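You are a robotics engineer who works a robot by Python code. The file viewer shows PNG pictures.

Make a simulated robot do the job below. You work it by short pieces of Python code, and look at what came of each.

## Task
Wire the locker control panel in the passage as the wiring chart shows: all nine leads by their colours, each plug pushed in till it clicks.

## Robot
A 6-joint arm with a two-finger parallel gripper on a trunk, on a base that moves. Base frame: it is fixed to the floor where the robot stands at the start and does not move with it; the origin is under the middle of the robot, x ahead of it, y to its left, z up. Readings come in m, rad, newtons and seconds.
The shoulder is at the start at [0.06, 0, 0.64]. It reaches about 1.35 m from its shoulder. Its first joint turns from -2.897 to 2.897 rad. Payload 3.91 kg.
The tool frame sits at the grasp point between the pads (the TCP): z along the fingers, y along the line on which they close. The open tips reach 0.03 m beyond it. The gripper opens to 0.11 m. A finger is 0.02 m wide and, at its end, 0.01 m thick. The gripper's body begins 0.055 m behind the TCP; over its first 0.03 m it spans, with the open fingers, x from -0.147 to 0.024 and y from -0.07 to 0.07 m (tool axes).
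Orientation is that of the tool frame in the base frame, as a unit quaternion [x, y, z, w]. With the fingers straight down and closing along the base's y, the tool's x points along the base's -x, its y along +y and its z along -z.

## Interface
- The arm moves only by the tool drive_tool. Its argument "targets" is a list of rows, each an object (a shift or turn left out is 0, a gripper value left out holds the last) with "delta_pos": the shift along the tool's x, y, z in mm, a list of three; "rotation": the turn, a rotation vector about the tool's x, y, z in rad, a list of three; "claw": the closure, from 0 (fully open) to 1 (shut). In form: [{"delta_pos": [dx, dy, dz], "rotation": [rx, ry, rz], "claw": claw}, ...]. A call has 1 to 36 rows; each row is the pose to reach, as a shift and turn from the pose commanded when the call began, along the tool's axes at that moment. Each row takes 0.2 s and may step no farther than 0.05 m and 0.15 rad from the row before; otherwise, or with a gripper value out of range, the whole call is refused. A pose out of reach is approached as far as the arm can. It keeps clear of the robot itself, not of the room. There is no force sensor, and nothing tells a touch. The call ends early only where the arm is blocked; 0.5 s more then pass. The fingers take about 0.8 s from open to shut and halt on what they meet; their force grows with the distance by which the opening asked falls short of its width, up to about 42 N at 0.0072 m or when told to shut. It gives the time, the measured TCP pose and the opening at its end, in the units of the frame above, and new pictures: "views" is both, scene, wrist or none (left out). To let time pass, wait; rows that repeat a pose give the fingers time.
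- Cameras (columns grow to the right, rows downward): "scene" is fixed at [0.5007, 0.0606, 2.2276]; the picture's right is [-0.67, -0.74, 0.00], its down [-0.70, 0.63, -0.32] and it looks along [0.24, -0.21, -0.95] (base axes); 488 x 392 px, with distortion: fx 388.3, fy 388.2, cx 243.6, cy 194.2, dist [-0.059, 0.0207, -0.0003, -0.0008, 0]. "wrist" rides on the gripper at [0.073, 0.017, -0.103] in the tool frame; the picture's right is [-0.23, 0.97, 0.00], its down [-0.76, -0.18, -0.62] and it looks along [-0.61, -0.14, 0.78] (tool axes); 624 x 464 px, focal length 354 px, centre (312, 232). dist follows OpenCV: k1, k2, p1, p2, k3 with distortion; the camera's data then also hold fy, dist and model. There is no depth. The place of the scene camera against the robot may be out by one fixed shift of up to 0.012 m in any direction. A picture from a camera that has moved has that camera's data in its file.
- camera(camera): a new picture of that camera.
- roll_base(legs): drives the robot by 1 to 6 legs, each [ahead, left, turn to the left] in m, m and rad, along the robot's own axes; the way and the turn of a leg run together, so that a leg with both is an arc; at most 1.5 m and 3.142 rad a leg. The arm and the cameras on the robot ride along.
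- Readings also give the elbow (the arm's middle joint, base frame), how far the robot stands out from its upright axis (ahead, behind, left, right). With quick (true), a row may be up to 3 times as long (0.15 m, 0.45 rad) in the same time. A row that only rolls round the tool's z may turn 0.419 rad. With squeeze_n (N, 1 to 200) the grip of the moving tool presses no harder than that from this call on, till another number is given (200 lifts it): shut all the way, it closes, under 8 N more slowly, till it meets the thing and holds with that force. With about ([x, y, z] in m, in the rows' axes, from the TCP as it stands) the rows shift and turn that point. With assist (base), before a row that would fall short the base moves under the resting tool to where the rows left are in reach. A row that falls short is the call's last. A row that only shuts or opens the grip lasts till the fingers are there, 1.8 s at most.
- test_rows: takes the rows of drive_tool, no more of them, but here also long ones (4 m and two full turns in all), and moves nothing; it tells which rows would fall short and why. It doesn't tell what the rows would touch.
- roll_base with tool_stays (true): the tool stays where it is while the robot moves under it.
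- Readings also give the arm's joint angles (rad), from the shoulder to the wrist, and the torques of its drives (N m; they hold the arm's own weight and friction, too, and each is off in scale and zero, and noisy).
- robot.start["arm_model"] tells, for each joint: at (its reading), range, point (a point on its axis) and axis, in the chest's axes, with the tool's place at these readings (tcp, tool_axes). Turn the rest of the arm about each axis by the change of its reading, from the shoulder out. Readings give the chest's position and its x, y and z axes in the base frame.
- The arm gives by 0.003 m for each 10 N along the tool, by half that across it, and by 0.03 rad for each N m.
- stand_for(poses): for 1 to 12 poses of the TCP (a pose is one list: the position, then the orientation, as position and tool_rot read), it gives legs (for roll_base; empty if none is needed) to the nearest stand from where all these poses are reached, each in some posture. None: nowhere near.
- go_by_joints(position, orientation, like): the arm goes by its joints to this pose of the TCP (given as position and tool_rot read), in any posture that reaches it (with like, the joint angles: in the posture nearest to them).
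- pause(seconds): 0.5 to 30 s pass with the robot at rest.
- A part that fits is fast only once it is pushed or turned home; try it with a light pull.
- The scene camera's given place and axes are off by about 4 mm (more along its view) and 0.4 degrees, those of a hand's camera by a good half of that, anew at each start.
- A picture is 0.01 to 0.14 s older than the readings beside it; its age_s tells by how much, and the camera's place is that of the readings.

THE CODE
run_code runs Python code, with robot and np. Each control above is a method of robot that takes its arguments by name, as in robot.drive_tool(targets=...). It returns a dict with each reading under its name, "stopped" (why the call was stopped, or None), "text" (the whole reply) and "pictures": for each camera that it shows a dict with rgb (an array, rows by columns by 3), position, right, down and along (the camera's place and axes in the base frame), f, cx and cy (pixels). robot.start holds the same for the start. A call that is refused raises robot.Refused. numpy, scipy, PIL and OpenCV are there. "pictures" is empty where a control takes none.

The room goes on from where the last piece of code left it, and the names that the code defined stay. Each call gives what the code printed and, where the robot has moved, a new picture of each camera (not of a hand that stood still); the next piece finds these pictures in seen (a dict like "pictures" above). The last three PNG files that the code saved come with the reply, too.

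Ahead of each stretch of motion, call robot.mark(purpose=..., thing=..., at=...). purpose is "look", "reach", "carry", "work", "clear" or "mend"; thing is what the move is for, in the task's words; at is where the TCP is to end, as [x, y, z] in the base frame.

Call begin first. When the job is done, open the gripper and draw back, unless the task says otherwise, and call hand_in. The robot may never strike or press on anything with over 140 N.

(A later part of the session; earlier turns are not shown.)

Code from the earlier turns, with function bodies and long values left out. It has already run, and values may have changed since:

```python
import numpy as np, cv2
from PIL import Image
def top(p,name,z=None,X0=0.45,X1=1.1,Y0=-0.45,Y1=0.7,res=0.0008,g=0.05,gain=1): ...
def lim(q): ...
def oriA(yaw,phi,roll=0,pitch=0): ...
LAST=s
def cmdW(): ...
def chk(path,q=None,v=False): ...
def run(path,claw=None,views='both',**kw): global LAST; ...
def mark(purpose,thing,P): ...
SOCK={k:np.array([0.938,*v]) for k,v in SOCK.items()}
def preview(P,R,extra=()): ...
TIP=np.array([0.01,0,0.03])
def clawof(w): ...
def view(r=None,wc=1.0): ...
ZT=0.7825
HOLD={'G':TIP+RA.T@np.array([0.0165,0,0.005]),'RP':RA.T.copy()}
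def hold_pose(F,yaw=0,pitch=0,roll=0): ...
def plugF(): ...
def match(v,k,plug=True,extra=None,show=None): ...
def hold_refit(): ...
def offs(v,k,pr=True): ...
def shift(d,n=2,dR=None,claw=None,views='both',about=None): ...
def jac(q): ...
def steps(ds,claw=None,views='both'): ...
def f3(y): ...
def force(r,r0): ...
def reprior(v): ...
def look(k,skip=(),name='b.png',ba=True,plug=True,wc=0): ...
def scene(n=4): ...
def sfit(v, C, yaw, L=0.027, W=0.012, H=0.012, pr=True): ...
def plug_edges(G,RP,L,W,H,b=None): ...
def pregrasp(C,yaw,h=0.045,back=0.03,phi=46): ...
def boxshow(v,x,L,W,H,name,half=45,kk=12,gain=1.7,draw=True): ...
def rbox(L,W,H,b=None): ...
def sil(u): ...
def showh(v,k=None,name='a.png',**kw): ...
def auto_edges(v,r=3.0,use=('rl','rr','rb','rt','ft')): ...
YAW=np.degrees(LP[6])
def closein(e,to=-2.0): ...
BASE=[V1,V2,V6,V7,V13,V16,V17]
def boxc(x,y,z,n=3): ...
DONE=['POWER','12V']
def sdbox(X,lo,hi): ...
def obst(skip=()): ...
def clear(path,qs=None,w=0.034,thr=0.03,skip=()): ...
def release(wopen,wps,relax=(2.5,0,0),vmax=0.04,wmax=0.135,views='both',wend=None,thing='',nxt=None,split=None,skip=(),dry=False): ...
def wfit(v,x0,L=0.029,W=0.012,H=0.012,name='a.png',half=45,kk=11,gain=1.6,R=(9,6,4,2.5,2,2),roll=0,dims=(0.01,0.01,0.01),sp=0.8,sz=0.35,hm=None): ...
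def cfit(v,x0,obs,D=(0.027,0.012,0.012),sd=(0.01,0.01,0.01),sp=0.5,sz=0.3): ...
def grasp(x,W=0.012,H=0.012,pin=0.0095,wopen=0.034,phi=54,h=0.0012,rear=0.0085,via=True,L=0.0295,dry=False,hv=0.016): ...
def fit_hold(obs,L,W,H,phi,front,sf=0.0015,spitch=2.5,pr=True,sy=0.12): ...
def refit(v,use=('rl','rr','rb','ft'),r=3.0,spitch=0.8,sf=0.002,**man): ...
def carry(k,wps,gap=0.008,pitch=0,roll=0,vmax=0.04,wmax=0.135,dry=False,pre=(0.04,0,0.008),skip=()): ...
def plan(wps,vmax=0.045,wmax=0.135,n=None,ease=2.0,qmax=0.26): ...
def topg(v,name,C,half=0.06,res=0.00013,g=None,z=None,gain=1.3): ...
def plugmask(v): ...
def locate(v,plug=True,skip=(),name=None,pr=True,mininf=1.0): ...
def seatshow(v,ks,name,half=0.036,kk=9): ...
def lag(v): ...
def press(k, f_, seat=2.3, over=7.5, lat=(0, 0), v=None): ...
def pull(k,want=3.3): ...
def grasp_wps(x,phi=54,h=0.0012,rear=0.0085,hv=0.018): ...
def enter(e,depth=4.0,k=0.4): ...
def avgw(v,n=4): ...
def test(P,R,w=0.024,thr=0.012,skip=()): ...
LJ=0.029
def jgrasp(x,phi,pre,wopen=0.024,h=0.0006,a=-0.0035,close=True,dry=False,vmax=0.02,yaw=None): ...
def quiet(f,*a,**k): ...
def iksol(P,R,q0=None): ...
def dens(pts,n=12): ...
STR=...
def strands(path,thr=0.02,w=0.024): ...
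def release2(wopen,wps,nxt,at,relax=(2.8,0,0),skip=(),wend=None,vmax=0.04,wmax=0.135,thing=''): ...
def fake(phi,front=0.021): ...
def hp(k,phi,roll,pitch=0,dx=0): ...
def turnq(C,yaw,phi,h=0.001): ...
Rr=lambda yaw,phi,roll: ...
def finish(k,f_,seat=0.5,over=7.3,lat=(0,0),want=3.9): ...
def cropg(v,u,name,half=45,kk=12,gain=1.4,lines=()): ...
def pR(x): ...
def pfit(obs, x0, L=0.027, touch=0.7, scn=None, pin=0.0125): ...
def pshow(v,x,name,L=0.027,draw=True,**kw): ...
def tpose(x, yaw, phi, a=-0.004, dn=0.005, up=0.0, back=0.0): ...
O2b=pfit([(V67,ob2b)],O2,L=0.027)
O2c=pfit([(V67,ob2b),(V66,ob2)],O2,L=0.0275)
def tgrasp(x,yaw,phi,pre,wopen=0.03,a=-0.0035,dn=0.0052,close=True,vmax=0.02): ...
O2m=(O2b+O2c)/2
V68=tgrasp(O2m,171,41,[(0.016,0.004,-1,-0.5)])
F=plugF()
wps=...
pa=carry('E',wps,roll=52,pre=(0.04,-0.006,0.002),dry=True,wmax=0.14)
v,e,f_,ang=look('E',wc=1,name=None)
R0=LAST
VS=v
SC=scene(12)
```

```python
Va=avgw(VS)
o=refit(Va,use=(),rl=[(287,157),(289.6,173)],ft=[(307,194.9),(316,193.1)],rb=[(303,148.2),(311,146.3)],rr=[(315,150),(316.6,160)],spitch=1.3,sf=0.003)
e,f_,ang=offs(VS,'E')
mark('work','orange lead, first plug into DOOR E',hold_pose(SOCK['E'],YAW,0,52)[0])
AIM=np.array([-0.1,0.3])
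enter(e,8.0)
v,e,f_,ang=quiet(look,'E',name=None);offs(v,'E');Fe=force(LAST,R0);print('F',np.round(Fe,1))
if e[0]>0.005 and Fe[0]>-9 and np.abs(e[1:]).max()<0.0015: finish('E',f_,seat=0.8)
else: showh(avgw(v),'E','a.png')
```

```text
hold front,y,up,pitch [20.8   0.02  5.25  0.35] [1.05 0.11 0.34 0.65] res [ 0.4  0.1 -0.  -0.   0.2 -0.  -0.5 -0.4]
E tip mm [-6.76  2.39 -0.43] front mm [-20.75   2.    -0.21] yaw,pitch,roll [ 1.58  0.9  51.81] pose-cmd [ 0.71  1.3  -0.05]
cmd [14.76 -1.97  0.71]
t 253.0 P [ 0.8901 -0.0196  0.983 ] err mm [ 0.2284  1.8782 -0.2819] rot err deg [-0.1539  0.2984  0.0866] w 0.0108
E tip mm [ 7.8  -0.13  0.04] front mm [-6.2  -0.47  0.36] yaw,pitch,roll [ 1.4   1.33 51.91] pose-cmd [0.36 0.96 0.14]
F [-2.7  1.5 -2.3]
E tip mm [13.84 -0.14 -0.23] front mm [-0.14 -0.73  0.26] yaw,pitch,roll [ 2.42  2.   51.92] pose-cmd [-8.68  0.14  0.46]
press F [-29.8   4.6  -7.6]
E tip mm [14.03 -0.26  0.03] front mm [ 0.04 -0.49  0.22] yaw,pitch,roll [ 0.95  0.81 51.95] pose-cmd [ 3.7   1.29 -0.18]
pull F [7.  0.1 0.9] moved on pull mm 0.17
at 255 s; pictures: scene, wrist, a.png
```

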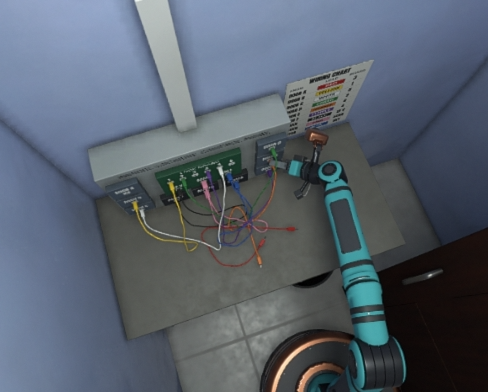

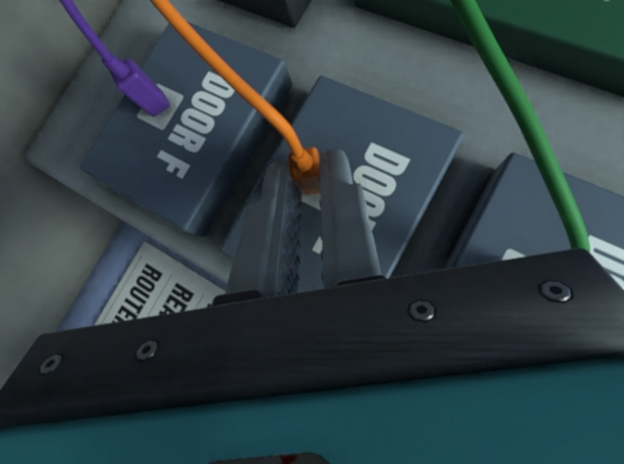

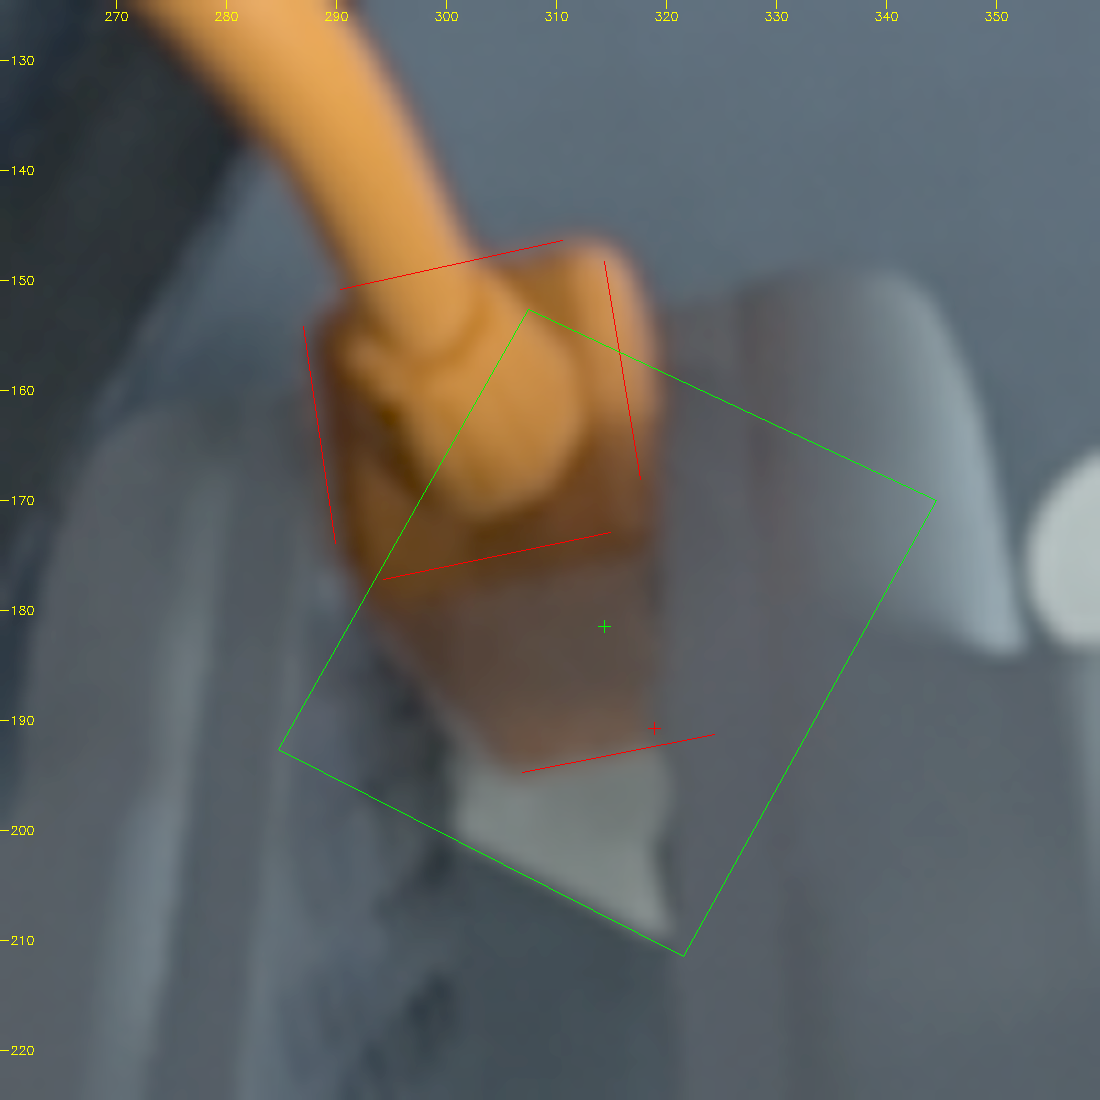

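```python
DONE.append('E')
SC=scene(24);SCh=SC;top(SC,'a.png',X0=0.56,X1=0.92,Y0=-0.1,Y1=0.36,res=0.0003,gain=1.3)
r1s=sfit(SC,(0.703,-0.02),-94,W=0.012,H=0.012)
STR['orangeE']=dens([(0.885,0,0.968),(0.83,0.006,0.95),(0.796,0.024,0.92),(0.767,0.063,0.875),(0.758,0.10,0.845)])
R1=np.array([r1s[0]-0.0005,r1s[1]+0.003,ZT+0.0105,r1s[2],18,0])
for yaw in(-80,-90,-100):
    for phi in(36,42):
        p=[tpose(R1,yaw,phi)];print(yaw,phi,quiet(strands,p,w=0.03,thr=0.025))
P,R=cmdW()
Pp,Rp=tpose(R1,-88,38,up=0.045,back=0.014)
wps=[(P+[-0.03,-0.012,0.008],R),(np.array([0.79,-0.065,0.99]),Rr(-12,36,36)),(np.array([0.72,-0.055,0.97]),Rr(-50,26,12)),(Pp+[-0.004,-0.006,0.04],Rr(-80,21,1)),(Pp,Rp)]
pa=release(0.024,wps,relax=(3.6,0.6,0),skip=['E'],dry=True,wmax=0.14);strands(pa)
```

```text
scene fit [   0.7046   -0.0188 -108.2928]
-80 36 [(10, 'body', 'orangeE', 0)]
-80 42 [(7, 'body', 'orangeE', 0)]
-90 36 [(6, 'body', 'orangeE', 0)]
-90 42 [(3, 'body', 'orangeE', 0), (21, 'cam', 'orangeE', 0), (24, 'body', 'purpleF', 0)]
-100 36 [(6, 'body', 'orangeE', 0), (21, 'cam', 'orangeE', 0), (24, 'cam', 'purpleF', 0)]
-100 42 [(1, 'body', 'orangeE', 0), (16, 'cam', 'purpleF', 0), (17, 'cam', 'orangeE', 0), (21, 'cam', 'greenD', 0), (22, 'cam', 'blueNET', 0), (24, 'body', 'purpleF', 0)]
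rows 19 min margin 0.725 max dq 0.26 end [ 0.3341  0.1303  0.      1.8257 -0.3718  1.2244  1.7472]
clear [(5.3, 'fingers', 'doorsR', 0), (21.0, 'body', 'plug D', 0)]
strands [(8, 'fingers', 'orangeE', 3), (12, 'body', 'orangeE', 18), (17, 'body', 'greenD', 0)]
at 255 s; pictures: a.png
```

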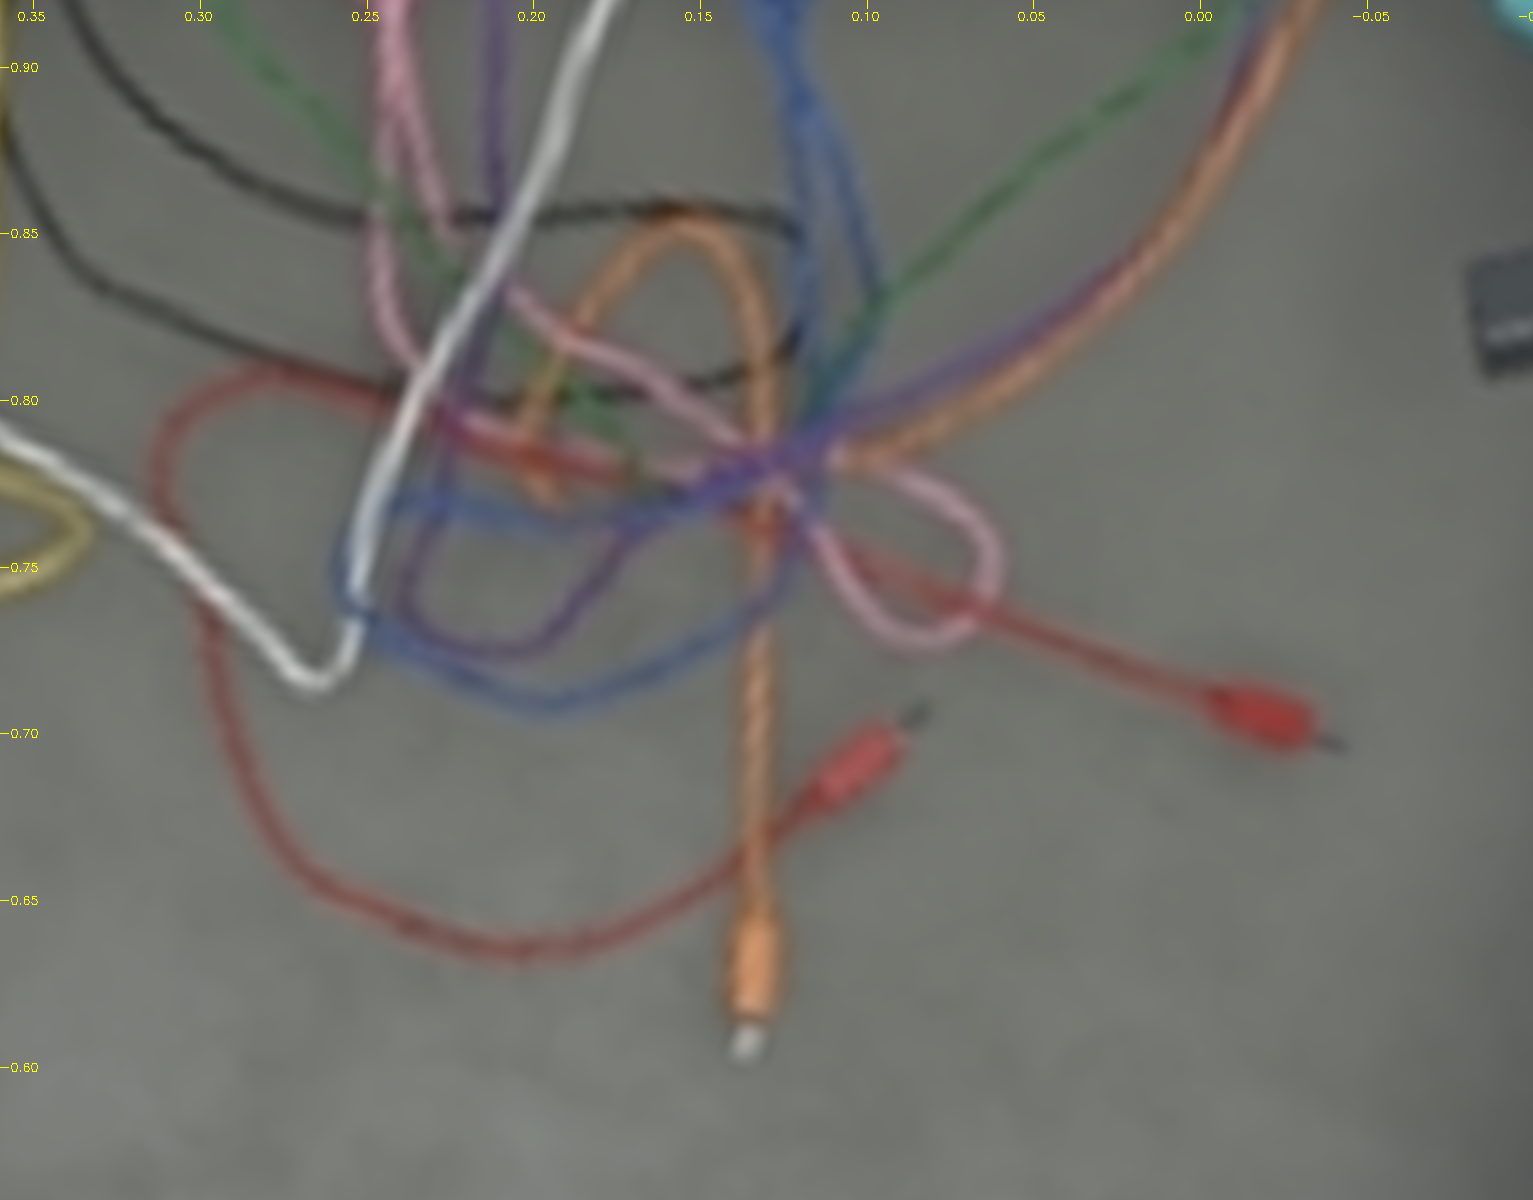

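```python
STR['orangeE']=dens([(0.885,0,0.968),(0.84,0.013,0.952),(0.802,0.04,0.915),(0.775,0.075,0.872),(0.765,0.107,0.845)])
R1=np.array([0.7045,-0.0155,ZT+0.0105,-108,18,0])
Pp,Rp=tpose(R1,-99,38,up=0.045,back=0.014)
wps=[(P+[-0.03,-0.012,0.008],R),(np.array([0.79,-0.065,0.99]),Rr(-12,36,36)),(np.array([0.72,-0.06,0.97]),Rr(-54,26,12)),(Pp+[-0.006,-0.008,0.04],Rr(-89,21,1)),(Pp,Rp)]
release2(0.024,wps,'red lead, first plug',tpose(R1,-100,40)[0],relax=(3.6,0.6,0),skip=['E'],wend=0.032,wmax=0.14)
V69=avgw(view())
pshow(V69,R1,'a.png',draw=False,gain=1.8)
```

```text
rows 20 min margin 0.713 max dq 0.26 end [ 0.3372  0.1586  0.      1.7903 -0.3535  1.2933  1.9167]
clear [(5.3, 'fingers', 'doorsR', 0), (21.0, 'body', 'plug D', 0)]
strands [(8, 'fingers', 'orangeE', 3), (14, 'body', 'orangeE', 19), (17, 'body', 'greenD', 0)]
t 260.0 P [0.7072 0.0041 0.864 ] err mm [-0.4967 -0.3763 -2.0918] rot err deg [-0.0916 -0.1823 -0.1205] w 0.0316
at 260 s; pictures: scene, wrist, a.png
```

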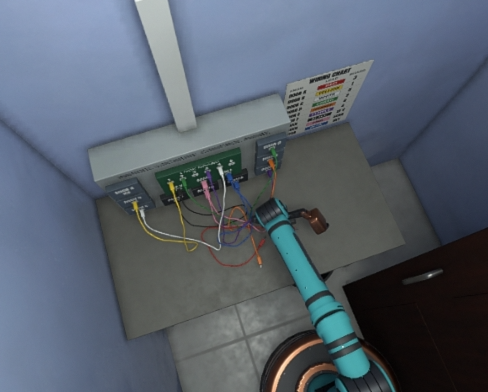

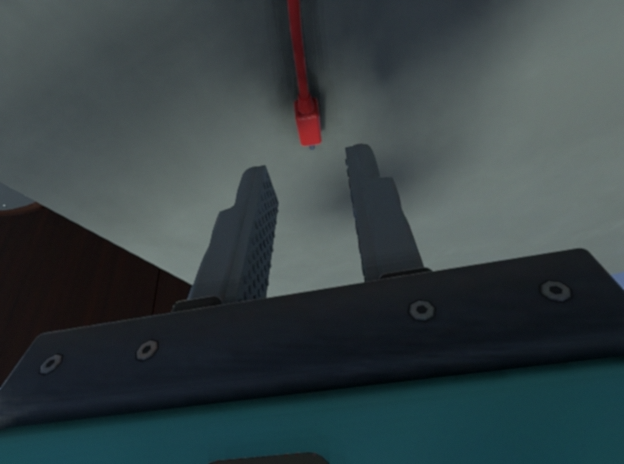

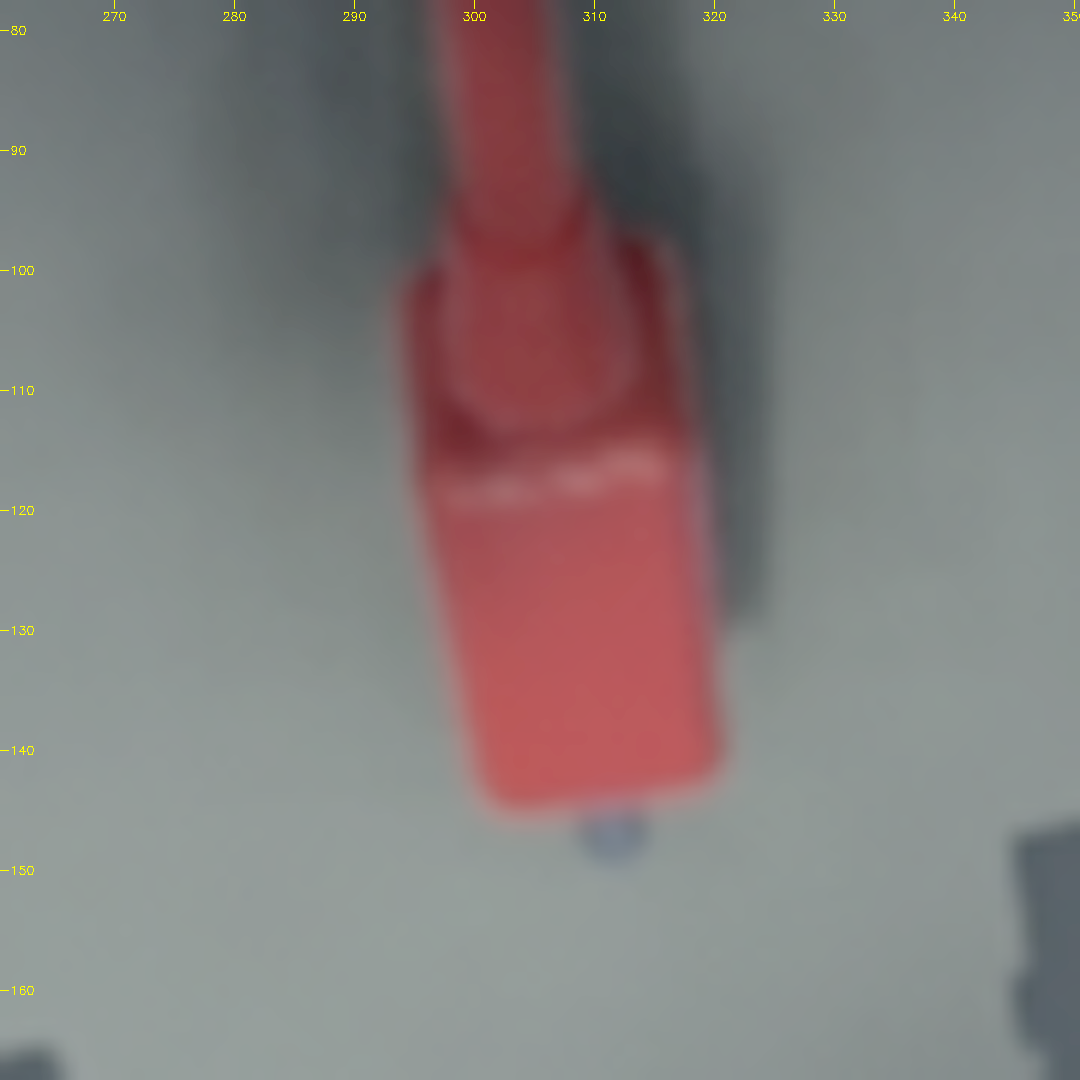

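```python
obr=dict(rb0=(293.3,100.3),rb1=(316,96.3),rt0=(295.5,120),rt1=(318.7,116),ft0=(301,146.3),ft1=(321.3,143),pin=(311.7,147.5))
R1b=pfit([(V69,obr)],R1,L=0.027)
R1c=pfit([(V69,obr)],R1,L=0.027,scn=r1s,touch=3)
pshow(V69,R1b,'a.png',gain=1.8)
```

```text
pfit [ 704.9  -16.2  791.9 -105.9   17.6   -1.3] sd [0.3 0.7 0.8 0.6 0.7 1.2] low 0.0 chi2 3.5
pfit [ 704.8  -16.5  791.6 -105.9   17.5   -1.3] sd [0.4 1.3 1.6 0.6 0.8 1.2] low -0.3 chi2 4.0
at 260 s; pictures: a.png
```

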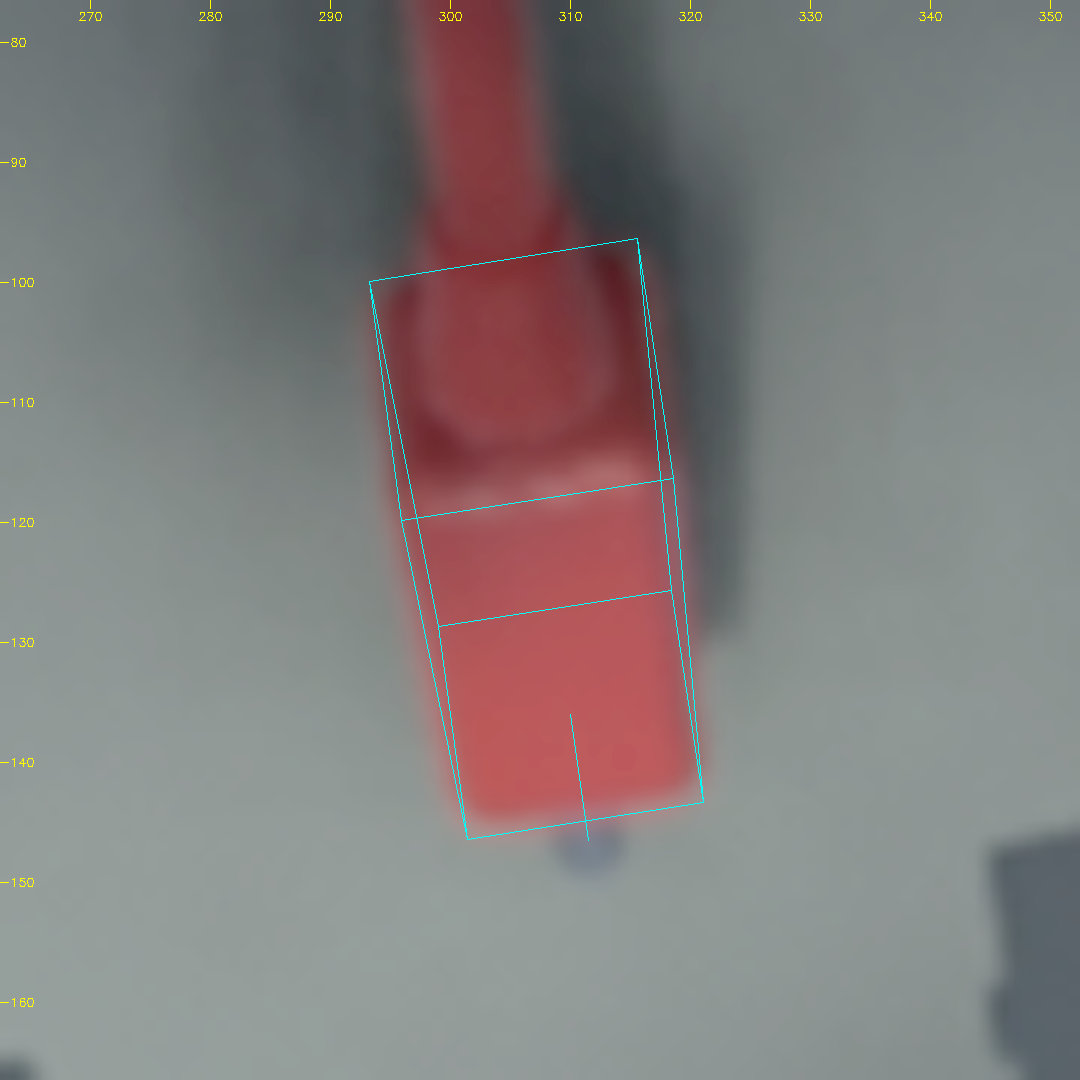

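```python
V70=tgrasp(R1b,-101,41,[(0.016,0.004,0.5,-1)],wopen=0.032,dn=0.0062,a=-0.0042)
showh(V70,None,'a.png',gain=1.8)
```

```text
rows 5 min margin 0.717 max dq 0.03 end [ 0.3401  0.1929  0.      1.8461 -0.4166  1.2429  1.9976]
clear [(4.8, 'fingers', 'table', 4)]
strands [(9, 'body', 'orangeE', 4), (12, 'cam', 'orangeE', 4), (15, 'cam', 'purpleF', 4), (19, 'cam', 'greenD', 4), (20, 'cam', 'blueNET', 4)]
t 262.1 P [ 0.7053 -0.008   0.8186] err mm [-1.2393 -0.1673 -0.1767] rot err deg [ 0.1334 -0.0325  0.1938] w 0.011
at 262 s; pictures: scene, wrist, a.png
```

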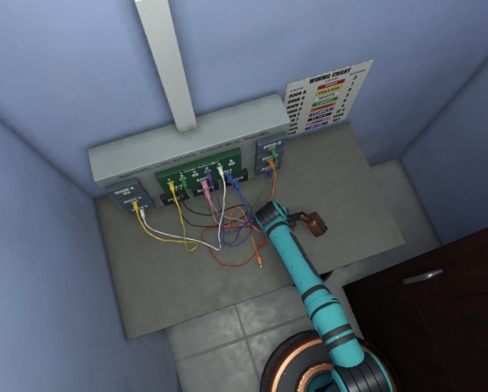

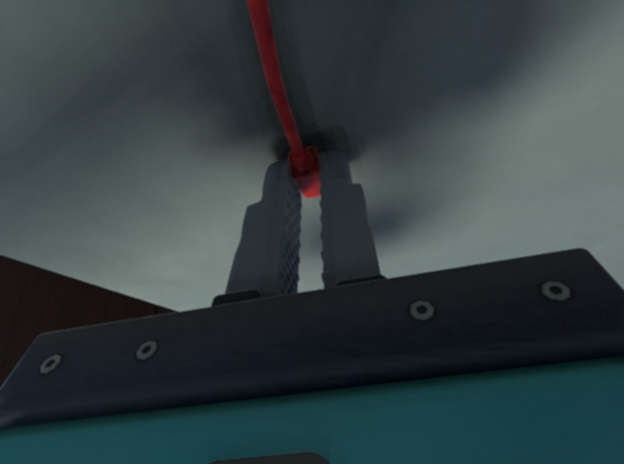

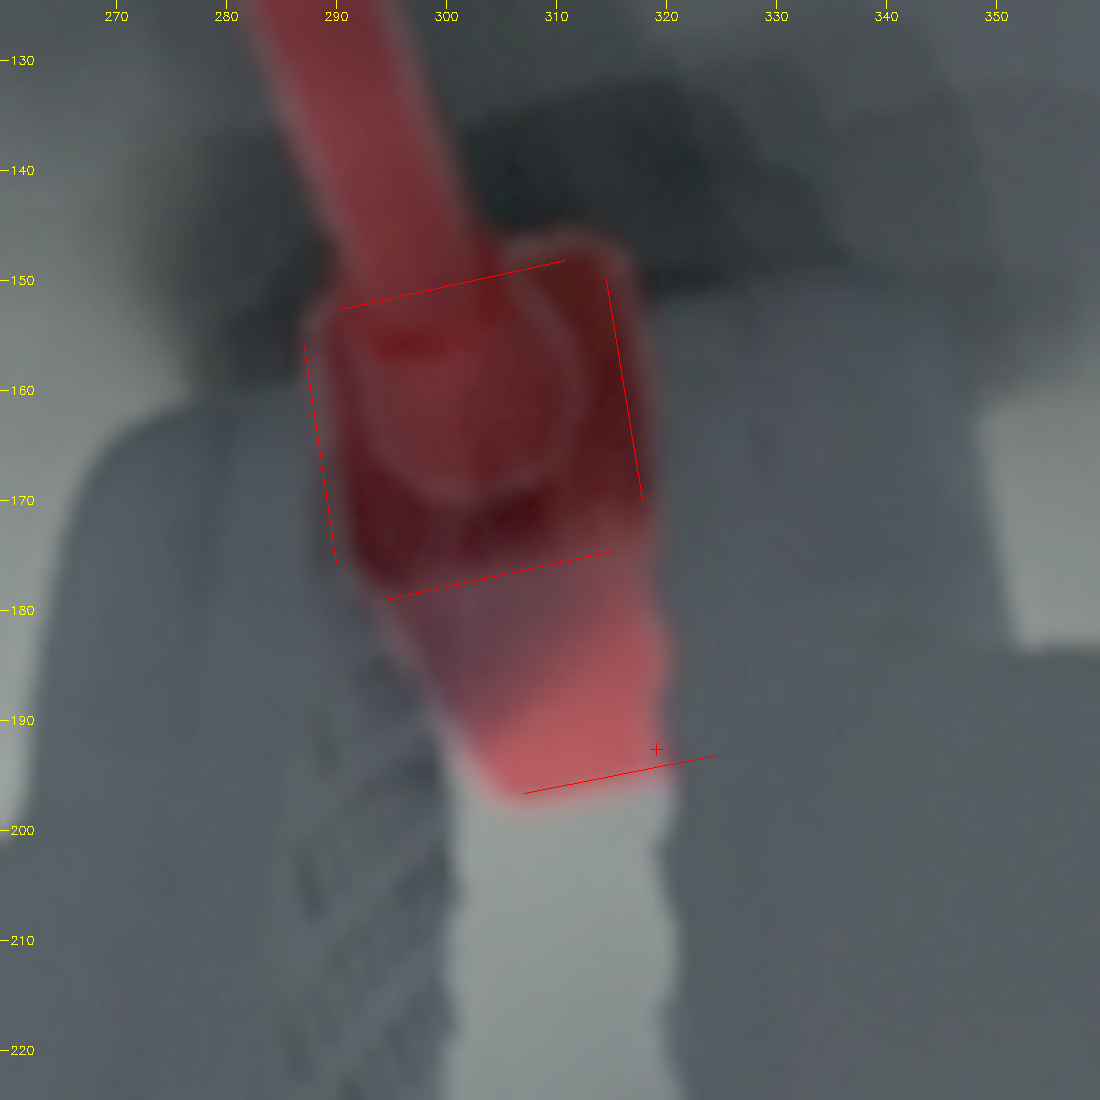

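```python
print(HOLD)
refit(V70,use=(),rl=[(287.5,157),(290.2,173)],ft=[(307,198.1),(316,196.3)],rb=[(305,147),(311,145.5)],rr=[(315.3,150),(316.8,160)],spitch=1.3,sf=0.003)
print(HOLD)
print(STR.keys())
```

```text
{'G': array([-0.0097,  0.    ,  0.0389]), 'RP': array([[-0.7547,  0.    , -0.6561],
       [ 0.    ,  1.    ,  0.    ],
       [ 0.6561,  0.    , -0.7547]]), 'pin': 0.014, 'fit': ({'rl': [(287, 157), (289.6, 173)], 'ft': [(307, 194.9), (316, 193.1)], 'rb': [(303, 148.2), (311, 146.3)], 'rr': [(315, 150), (316.6, 160)]}, 0.029, 0.011, 0.011, 41, 0.020000000000000004, 0.003, 1.3), 'phi': 41, 'L': 0.029, 'W': 0.011, 'H': 0.011, 'front': 0.020700000000000003}
hold front,y,up,pitch [20.4   0.1   7.09 -3.55] [1.04 0.11 0.33 0.69] res [ 0.1 -0.7  0.5  0.5 -0.7 -1.  -0.6 -0.5]
{'G': array([-0.01  ,  0.0001,  0.038 ]), 'RP': array([[-0.7939,  0.    , -0.6081],
       [ 0.    ,  1.    ,  0.    ],
       [ 0.6081,  0.    , -0.7939]]), 'pin': 0.014, 'fit': ({'rl': [(287.5, 157), (290.2, 173)], 'ft': [(307, 198.1), (316, 196.3)], 'rb': [(305, 147), (311, 145.5)], 'rr': [(315.3, 150), (316.8, 160)]}, 0.029, 0.011, 0.011, 41, 0.020700000000000003, 0.003, 1.3), 'phi': 41, 'L': 0.029, 'W': 0.011, 'H': 0.011, 'front': 0.020700000000000003}
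dict_keys(['greenD', 'green2', 'blueNET', 'purple4', 'purpleF', 'white5', 'whiteC', 'yellow1', 'yellowB', 'blueR', 'orangeE'])
at 262 s; pictures: none, as the robot has not moved
```

```python
SC=scene(6)
for n,S in STR.items(): print(n,np.round(S[[0,len(S)//2,-1]],3).tolist())
print(cmdW()[0], plugF())
showh(avgw(V70),'3','a.png')
```

```text
greenD [[0.885, 0.0, 1.062], [0.831, 0.037, 0.987], [0.77, 0.121, 0.84]]
green2 [[0.885, 0.308, 1.036], [0.83, 0.27, 0.96], [0.76, 0.17, 0.84]]
blueNET [[0.885, 0.14, 0.96], [0.783, 0.119, 0.864], [0.73, 0.25, 0.85]]
purple4 [[0.885, 0.224, 1.036], [0.8, 0.215, 0.96], [0.7, 0.225, 0.82]]
purpleF [[0.885, 0.0, 0.873], [0.79, 0.07, 0.865], [0.735, 0.187, 0.82]]
white5 [[0.885, 0.182, 1.036], [0.8, 0.205, 0.97], [0.695, 0.255, 0.865]]
whiteC [[0.885, 0.49, 0.873], [0.8, 0.44, 0.87], [0.695, 0.255, 0.865]]
yellow1 [[0.885, 0.35, 1.036], [0.775, 0.35, 0.937], [0.76, 0.335, 0.81]]
yellowB [[0.885, 0.49, 0.968], [0.79, 0.46, 0.91], [0.76, 0.335, 0.81]]
blueR [[0.885, 0.14, 0.856], [0.739, 0.132, 0.832], [0.72, 0.25, 0.84]]
orangeE [[0.885, 0.0, 0.968], [0.802, 0.04, 0.915], [0.765, 0.107, 0.845]]
[ 0.7066 -0.0078  0.8188] [ 0.702  -0.0317  0.7879]
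at 262 s; pictures: a.png
```

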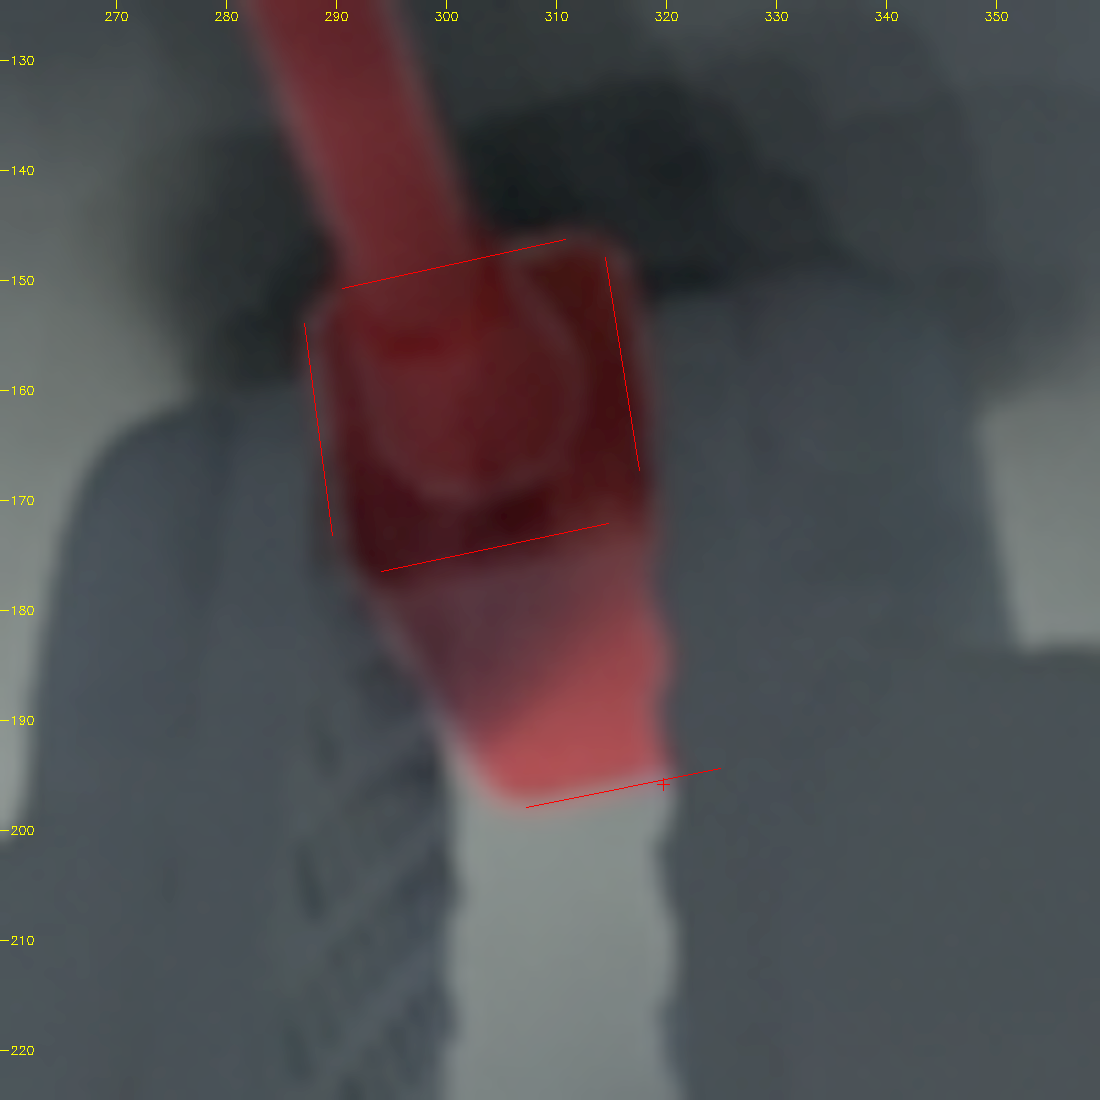

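```python
top(SC,'a.png',z=ZT+0.02,X0=0.5,X1=1.0,Y0=-0.2,Y1=0.6,res=0.0006,gain=1.3)
Image.fromarray(V70['rgb']).resize((1248,928),Image.LANCZOS).save('b.png')
```

```text
at 262 s; pictures: a.png, b.png
```

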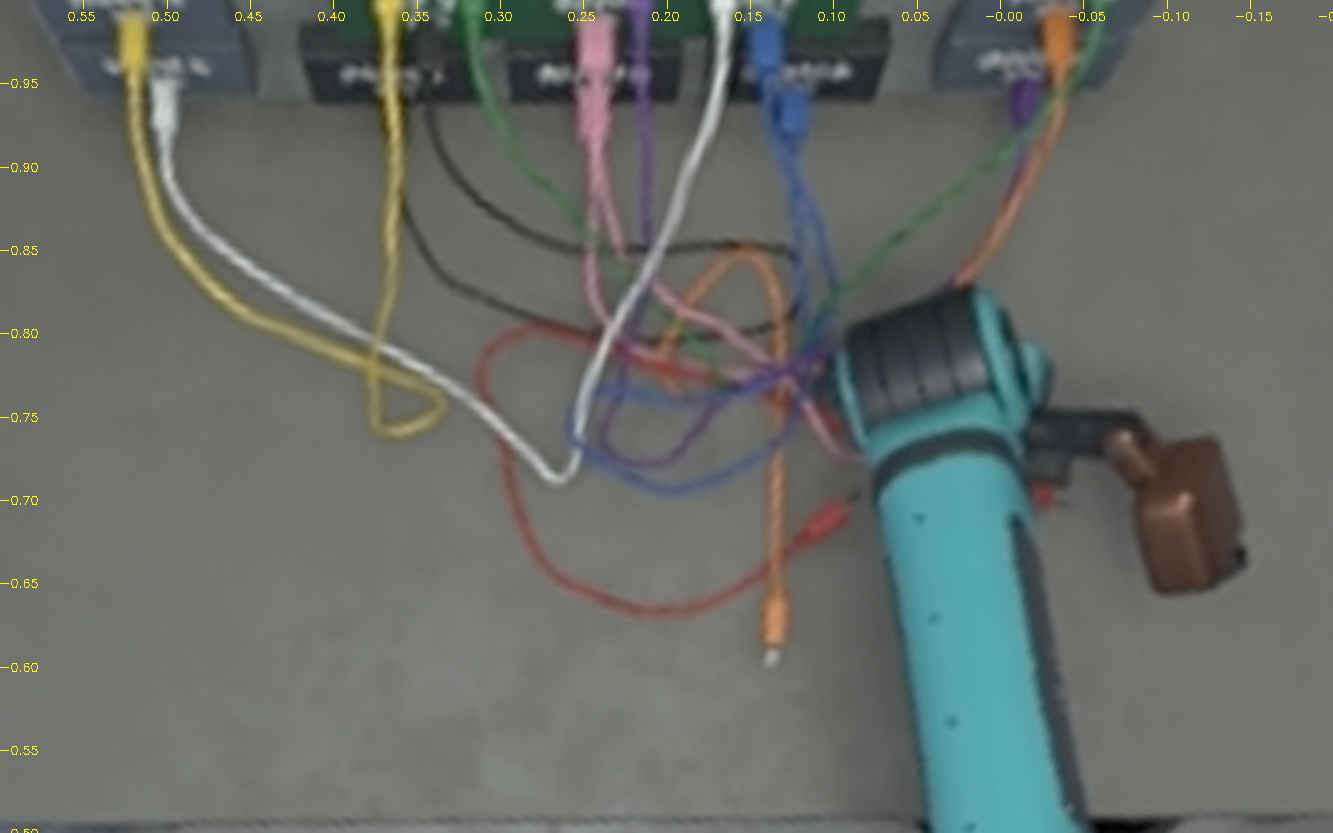

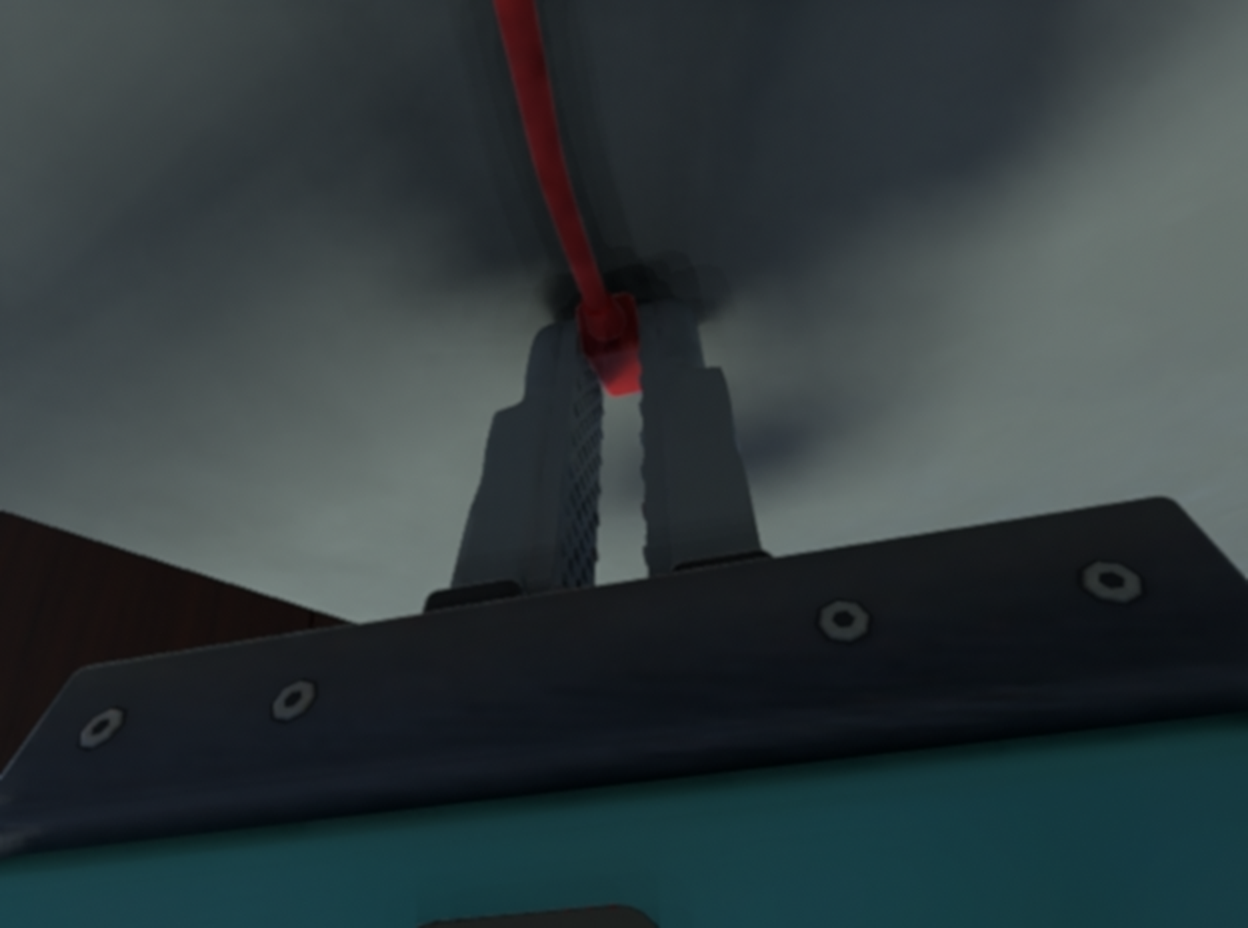

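```python
k='3'
wps=[hold_pose([0.695,-0.06,0.815],-100,16),hold_pose([0.69,-0.125,0.90],-88,12),hold_pose([0.72,-0.05,1.035],-58,6),hold_pose([0.78,0.10,1.085],-28,2),hold_pose([0.835,0.225,1.07],-6,0)]
pa=carry(k,wps,dry=True,wmax=0.14,pre=(0.025,0,0.006))
strands(pa,0.03,0.011)
K=np.array([0.765,0.14,0.835])
for P,R in pa[::2]:
    F=P+R@HOLD['G'];Rp=R@HOLD['RP'];rear=F-Rp[:,0]*0.04
    print(np.round(P,3),'rear-knot %.3f'%np.linalg.norm(rear-K))
print(len(pa))
```

```text
rows 20 min margin 0.716 max dq 0.12 end [ 0.0779  0.2383  0.      1.382  -0.2501  0.9093  0.4185]
clear [(5.2, 'fingers', 'board', 20), (8.8, 'gopro', 'box', 20), (9.3, 'fingers', 'table', 0), (16.5, 'fingers', 'plug 4', 20), (17.2, 'fingers', 'plug 2', 20)]
strands [(12, 'body', 'orangeE', 0), (13, 'cam', 'orangeE', 0), (17, 'fingers', 'green2', 17), (19, 'cam', 'purpleF', 0), (23, 'cam', 'greenD', 0), (24, 'fingers', 'purple4', 19), (25, 'cam', 'blueNET', 0), (27, 'body', 'purpleF', 0)]
[ 0.705 -0.013  0.823] rear-knot 0.153
[ 0.696 -0.052  0.862] rear-knot 0.190
[ 0.689 -0.099  0.925] rear-knot 0.248
[ 0.694 -0.076  1.001] rear-knot 0.260
[ 0.704 -0.029  1.06 ] rear-knot 0.266
[0.724 0.036 1.094] rear-knot 0.259
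[0.751 0.109 1.11 ] rear-knot 0.254
[0.78  0.184 1.104] rear-knot 0.249
[0.82  0.249 1.084] rear-knot 0.254
[0.867 0.265 1.063] rear-knot 0.256
20
at 262 s; pictures: none, as the robot has not moved
```

```python
mark('carry','red lead plug to socket 3',pa[-1][0])
quiet(carry,k,wps,wmax=0.14,pre=(0.025,0,0.006))
print(LAST['stopped'],LAST['opening'] if 'opening' in LAST else '')
VIEWS=BASE.copy()
v,e,f=look(k,wc=1,name='b.png');R0=LAST;VS=v
showh(avgw(v),k,'a.png')
```

```text
None 
1 tpl [-0.5 -0.5] inf 6 bad 0.03; 2 tpl [-0.3 -0.4] inf 8 bad 0.08; 5 tpl [ 0.3 -0.4] inf 24 bad 0.06; 6 det [ 0.5 -0.2]; 12V tpl [-0.6 -0. ] inf 22 bad 0.07; SCAN tpl [-0.1 -0. ] inf 21 bad 0.16; NET tpl [0.3 0. ] inf 26 bad 0.01; ROUTER tpl [0.4 0.4] inf 23 bad 0.27
layout [ 927.2  244.6 1062.6 1036.6  959.6  855.6    6.3    0.3] sd [0.7 0.2 0.3 0.3 0.3 0.3 1.2 0.3]
mount [ 0.96  1.61  1.25  0.03 -0.08  0.17  0.92] [0.34 0.24 0.6  0.06 0.04 0.05 0.21] chi2 84 217
[-0.73  0.02  0.69  0.05  0.    0.02] {'1': (0.0, 0.1), '2': (-0.1, 0.0), '5': (0.0, 0.1), '6': (-0.0, -0.2), '12V': (0.1, -0.1), 'SCAN': (-0.0, -0.0), 'NET': (-0.0, 0.0), 'ROUTER': (-0.0, 0.1)}
tau [1.77, -38.16, 0.28, -20.87, -0.23, -1.28, 0.09]
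3 tip mm [-10.7    0.58   2.26] front mm [-24.7    0.61   2.28] yaw,pitch,roll [-0.1   0.07 -0.21] pose-cmd [-2.22  0.54  1.77]
Traceback (most recent call last):
  File "code184", line 5, in <module>
    v,e,f=look(k,wc=1,name='b.png');R0=LAST;VS=v
    ^^^^^
ValueError: too many values to unpack (expected 3)
at 267 s; pictures: scene, wrist, b.png
```

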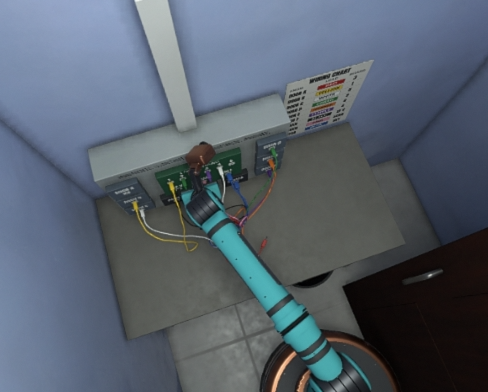

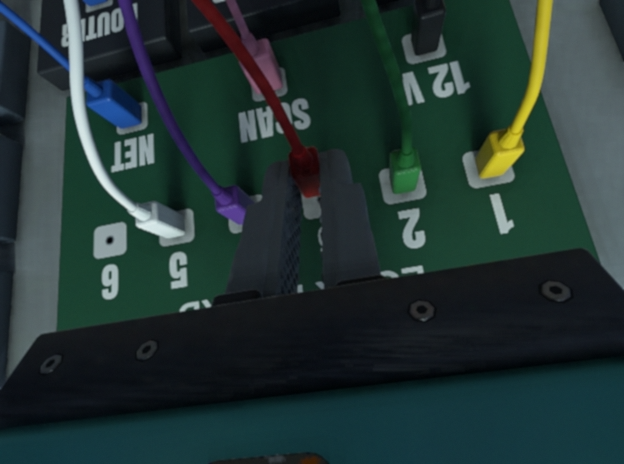

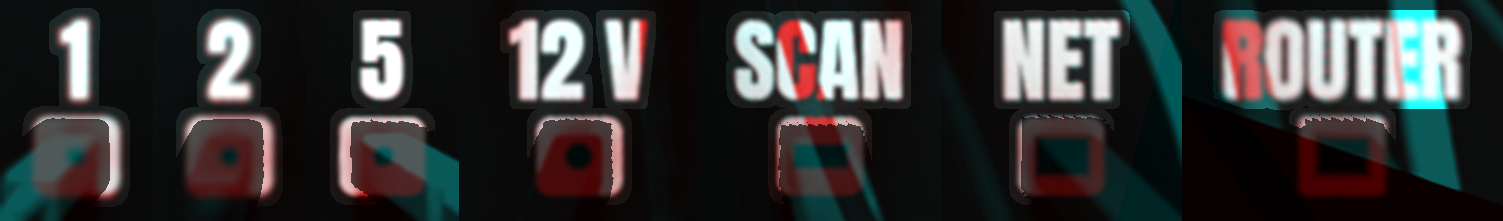

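```python
v=VIEWS[-1];R0=LAST;VS=v
showh(avgw(v),k,'a.png')
SC=scene(6)
top(SC,'b.png',z=ZT+0.02,X0=0.5,X1=1.0,Y0=-0.2,Y1=0.6,res=0.0006,gain=1.3);
```

```text
at 267 s; pictures: a.png, b.png
```

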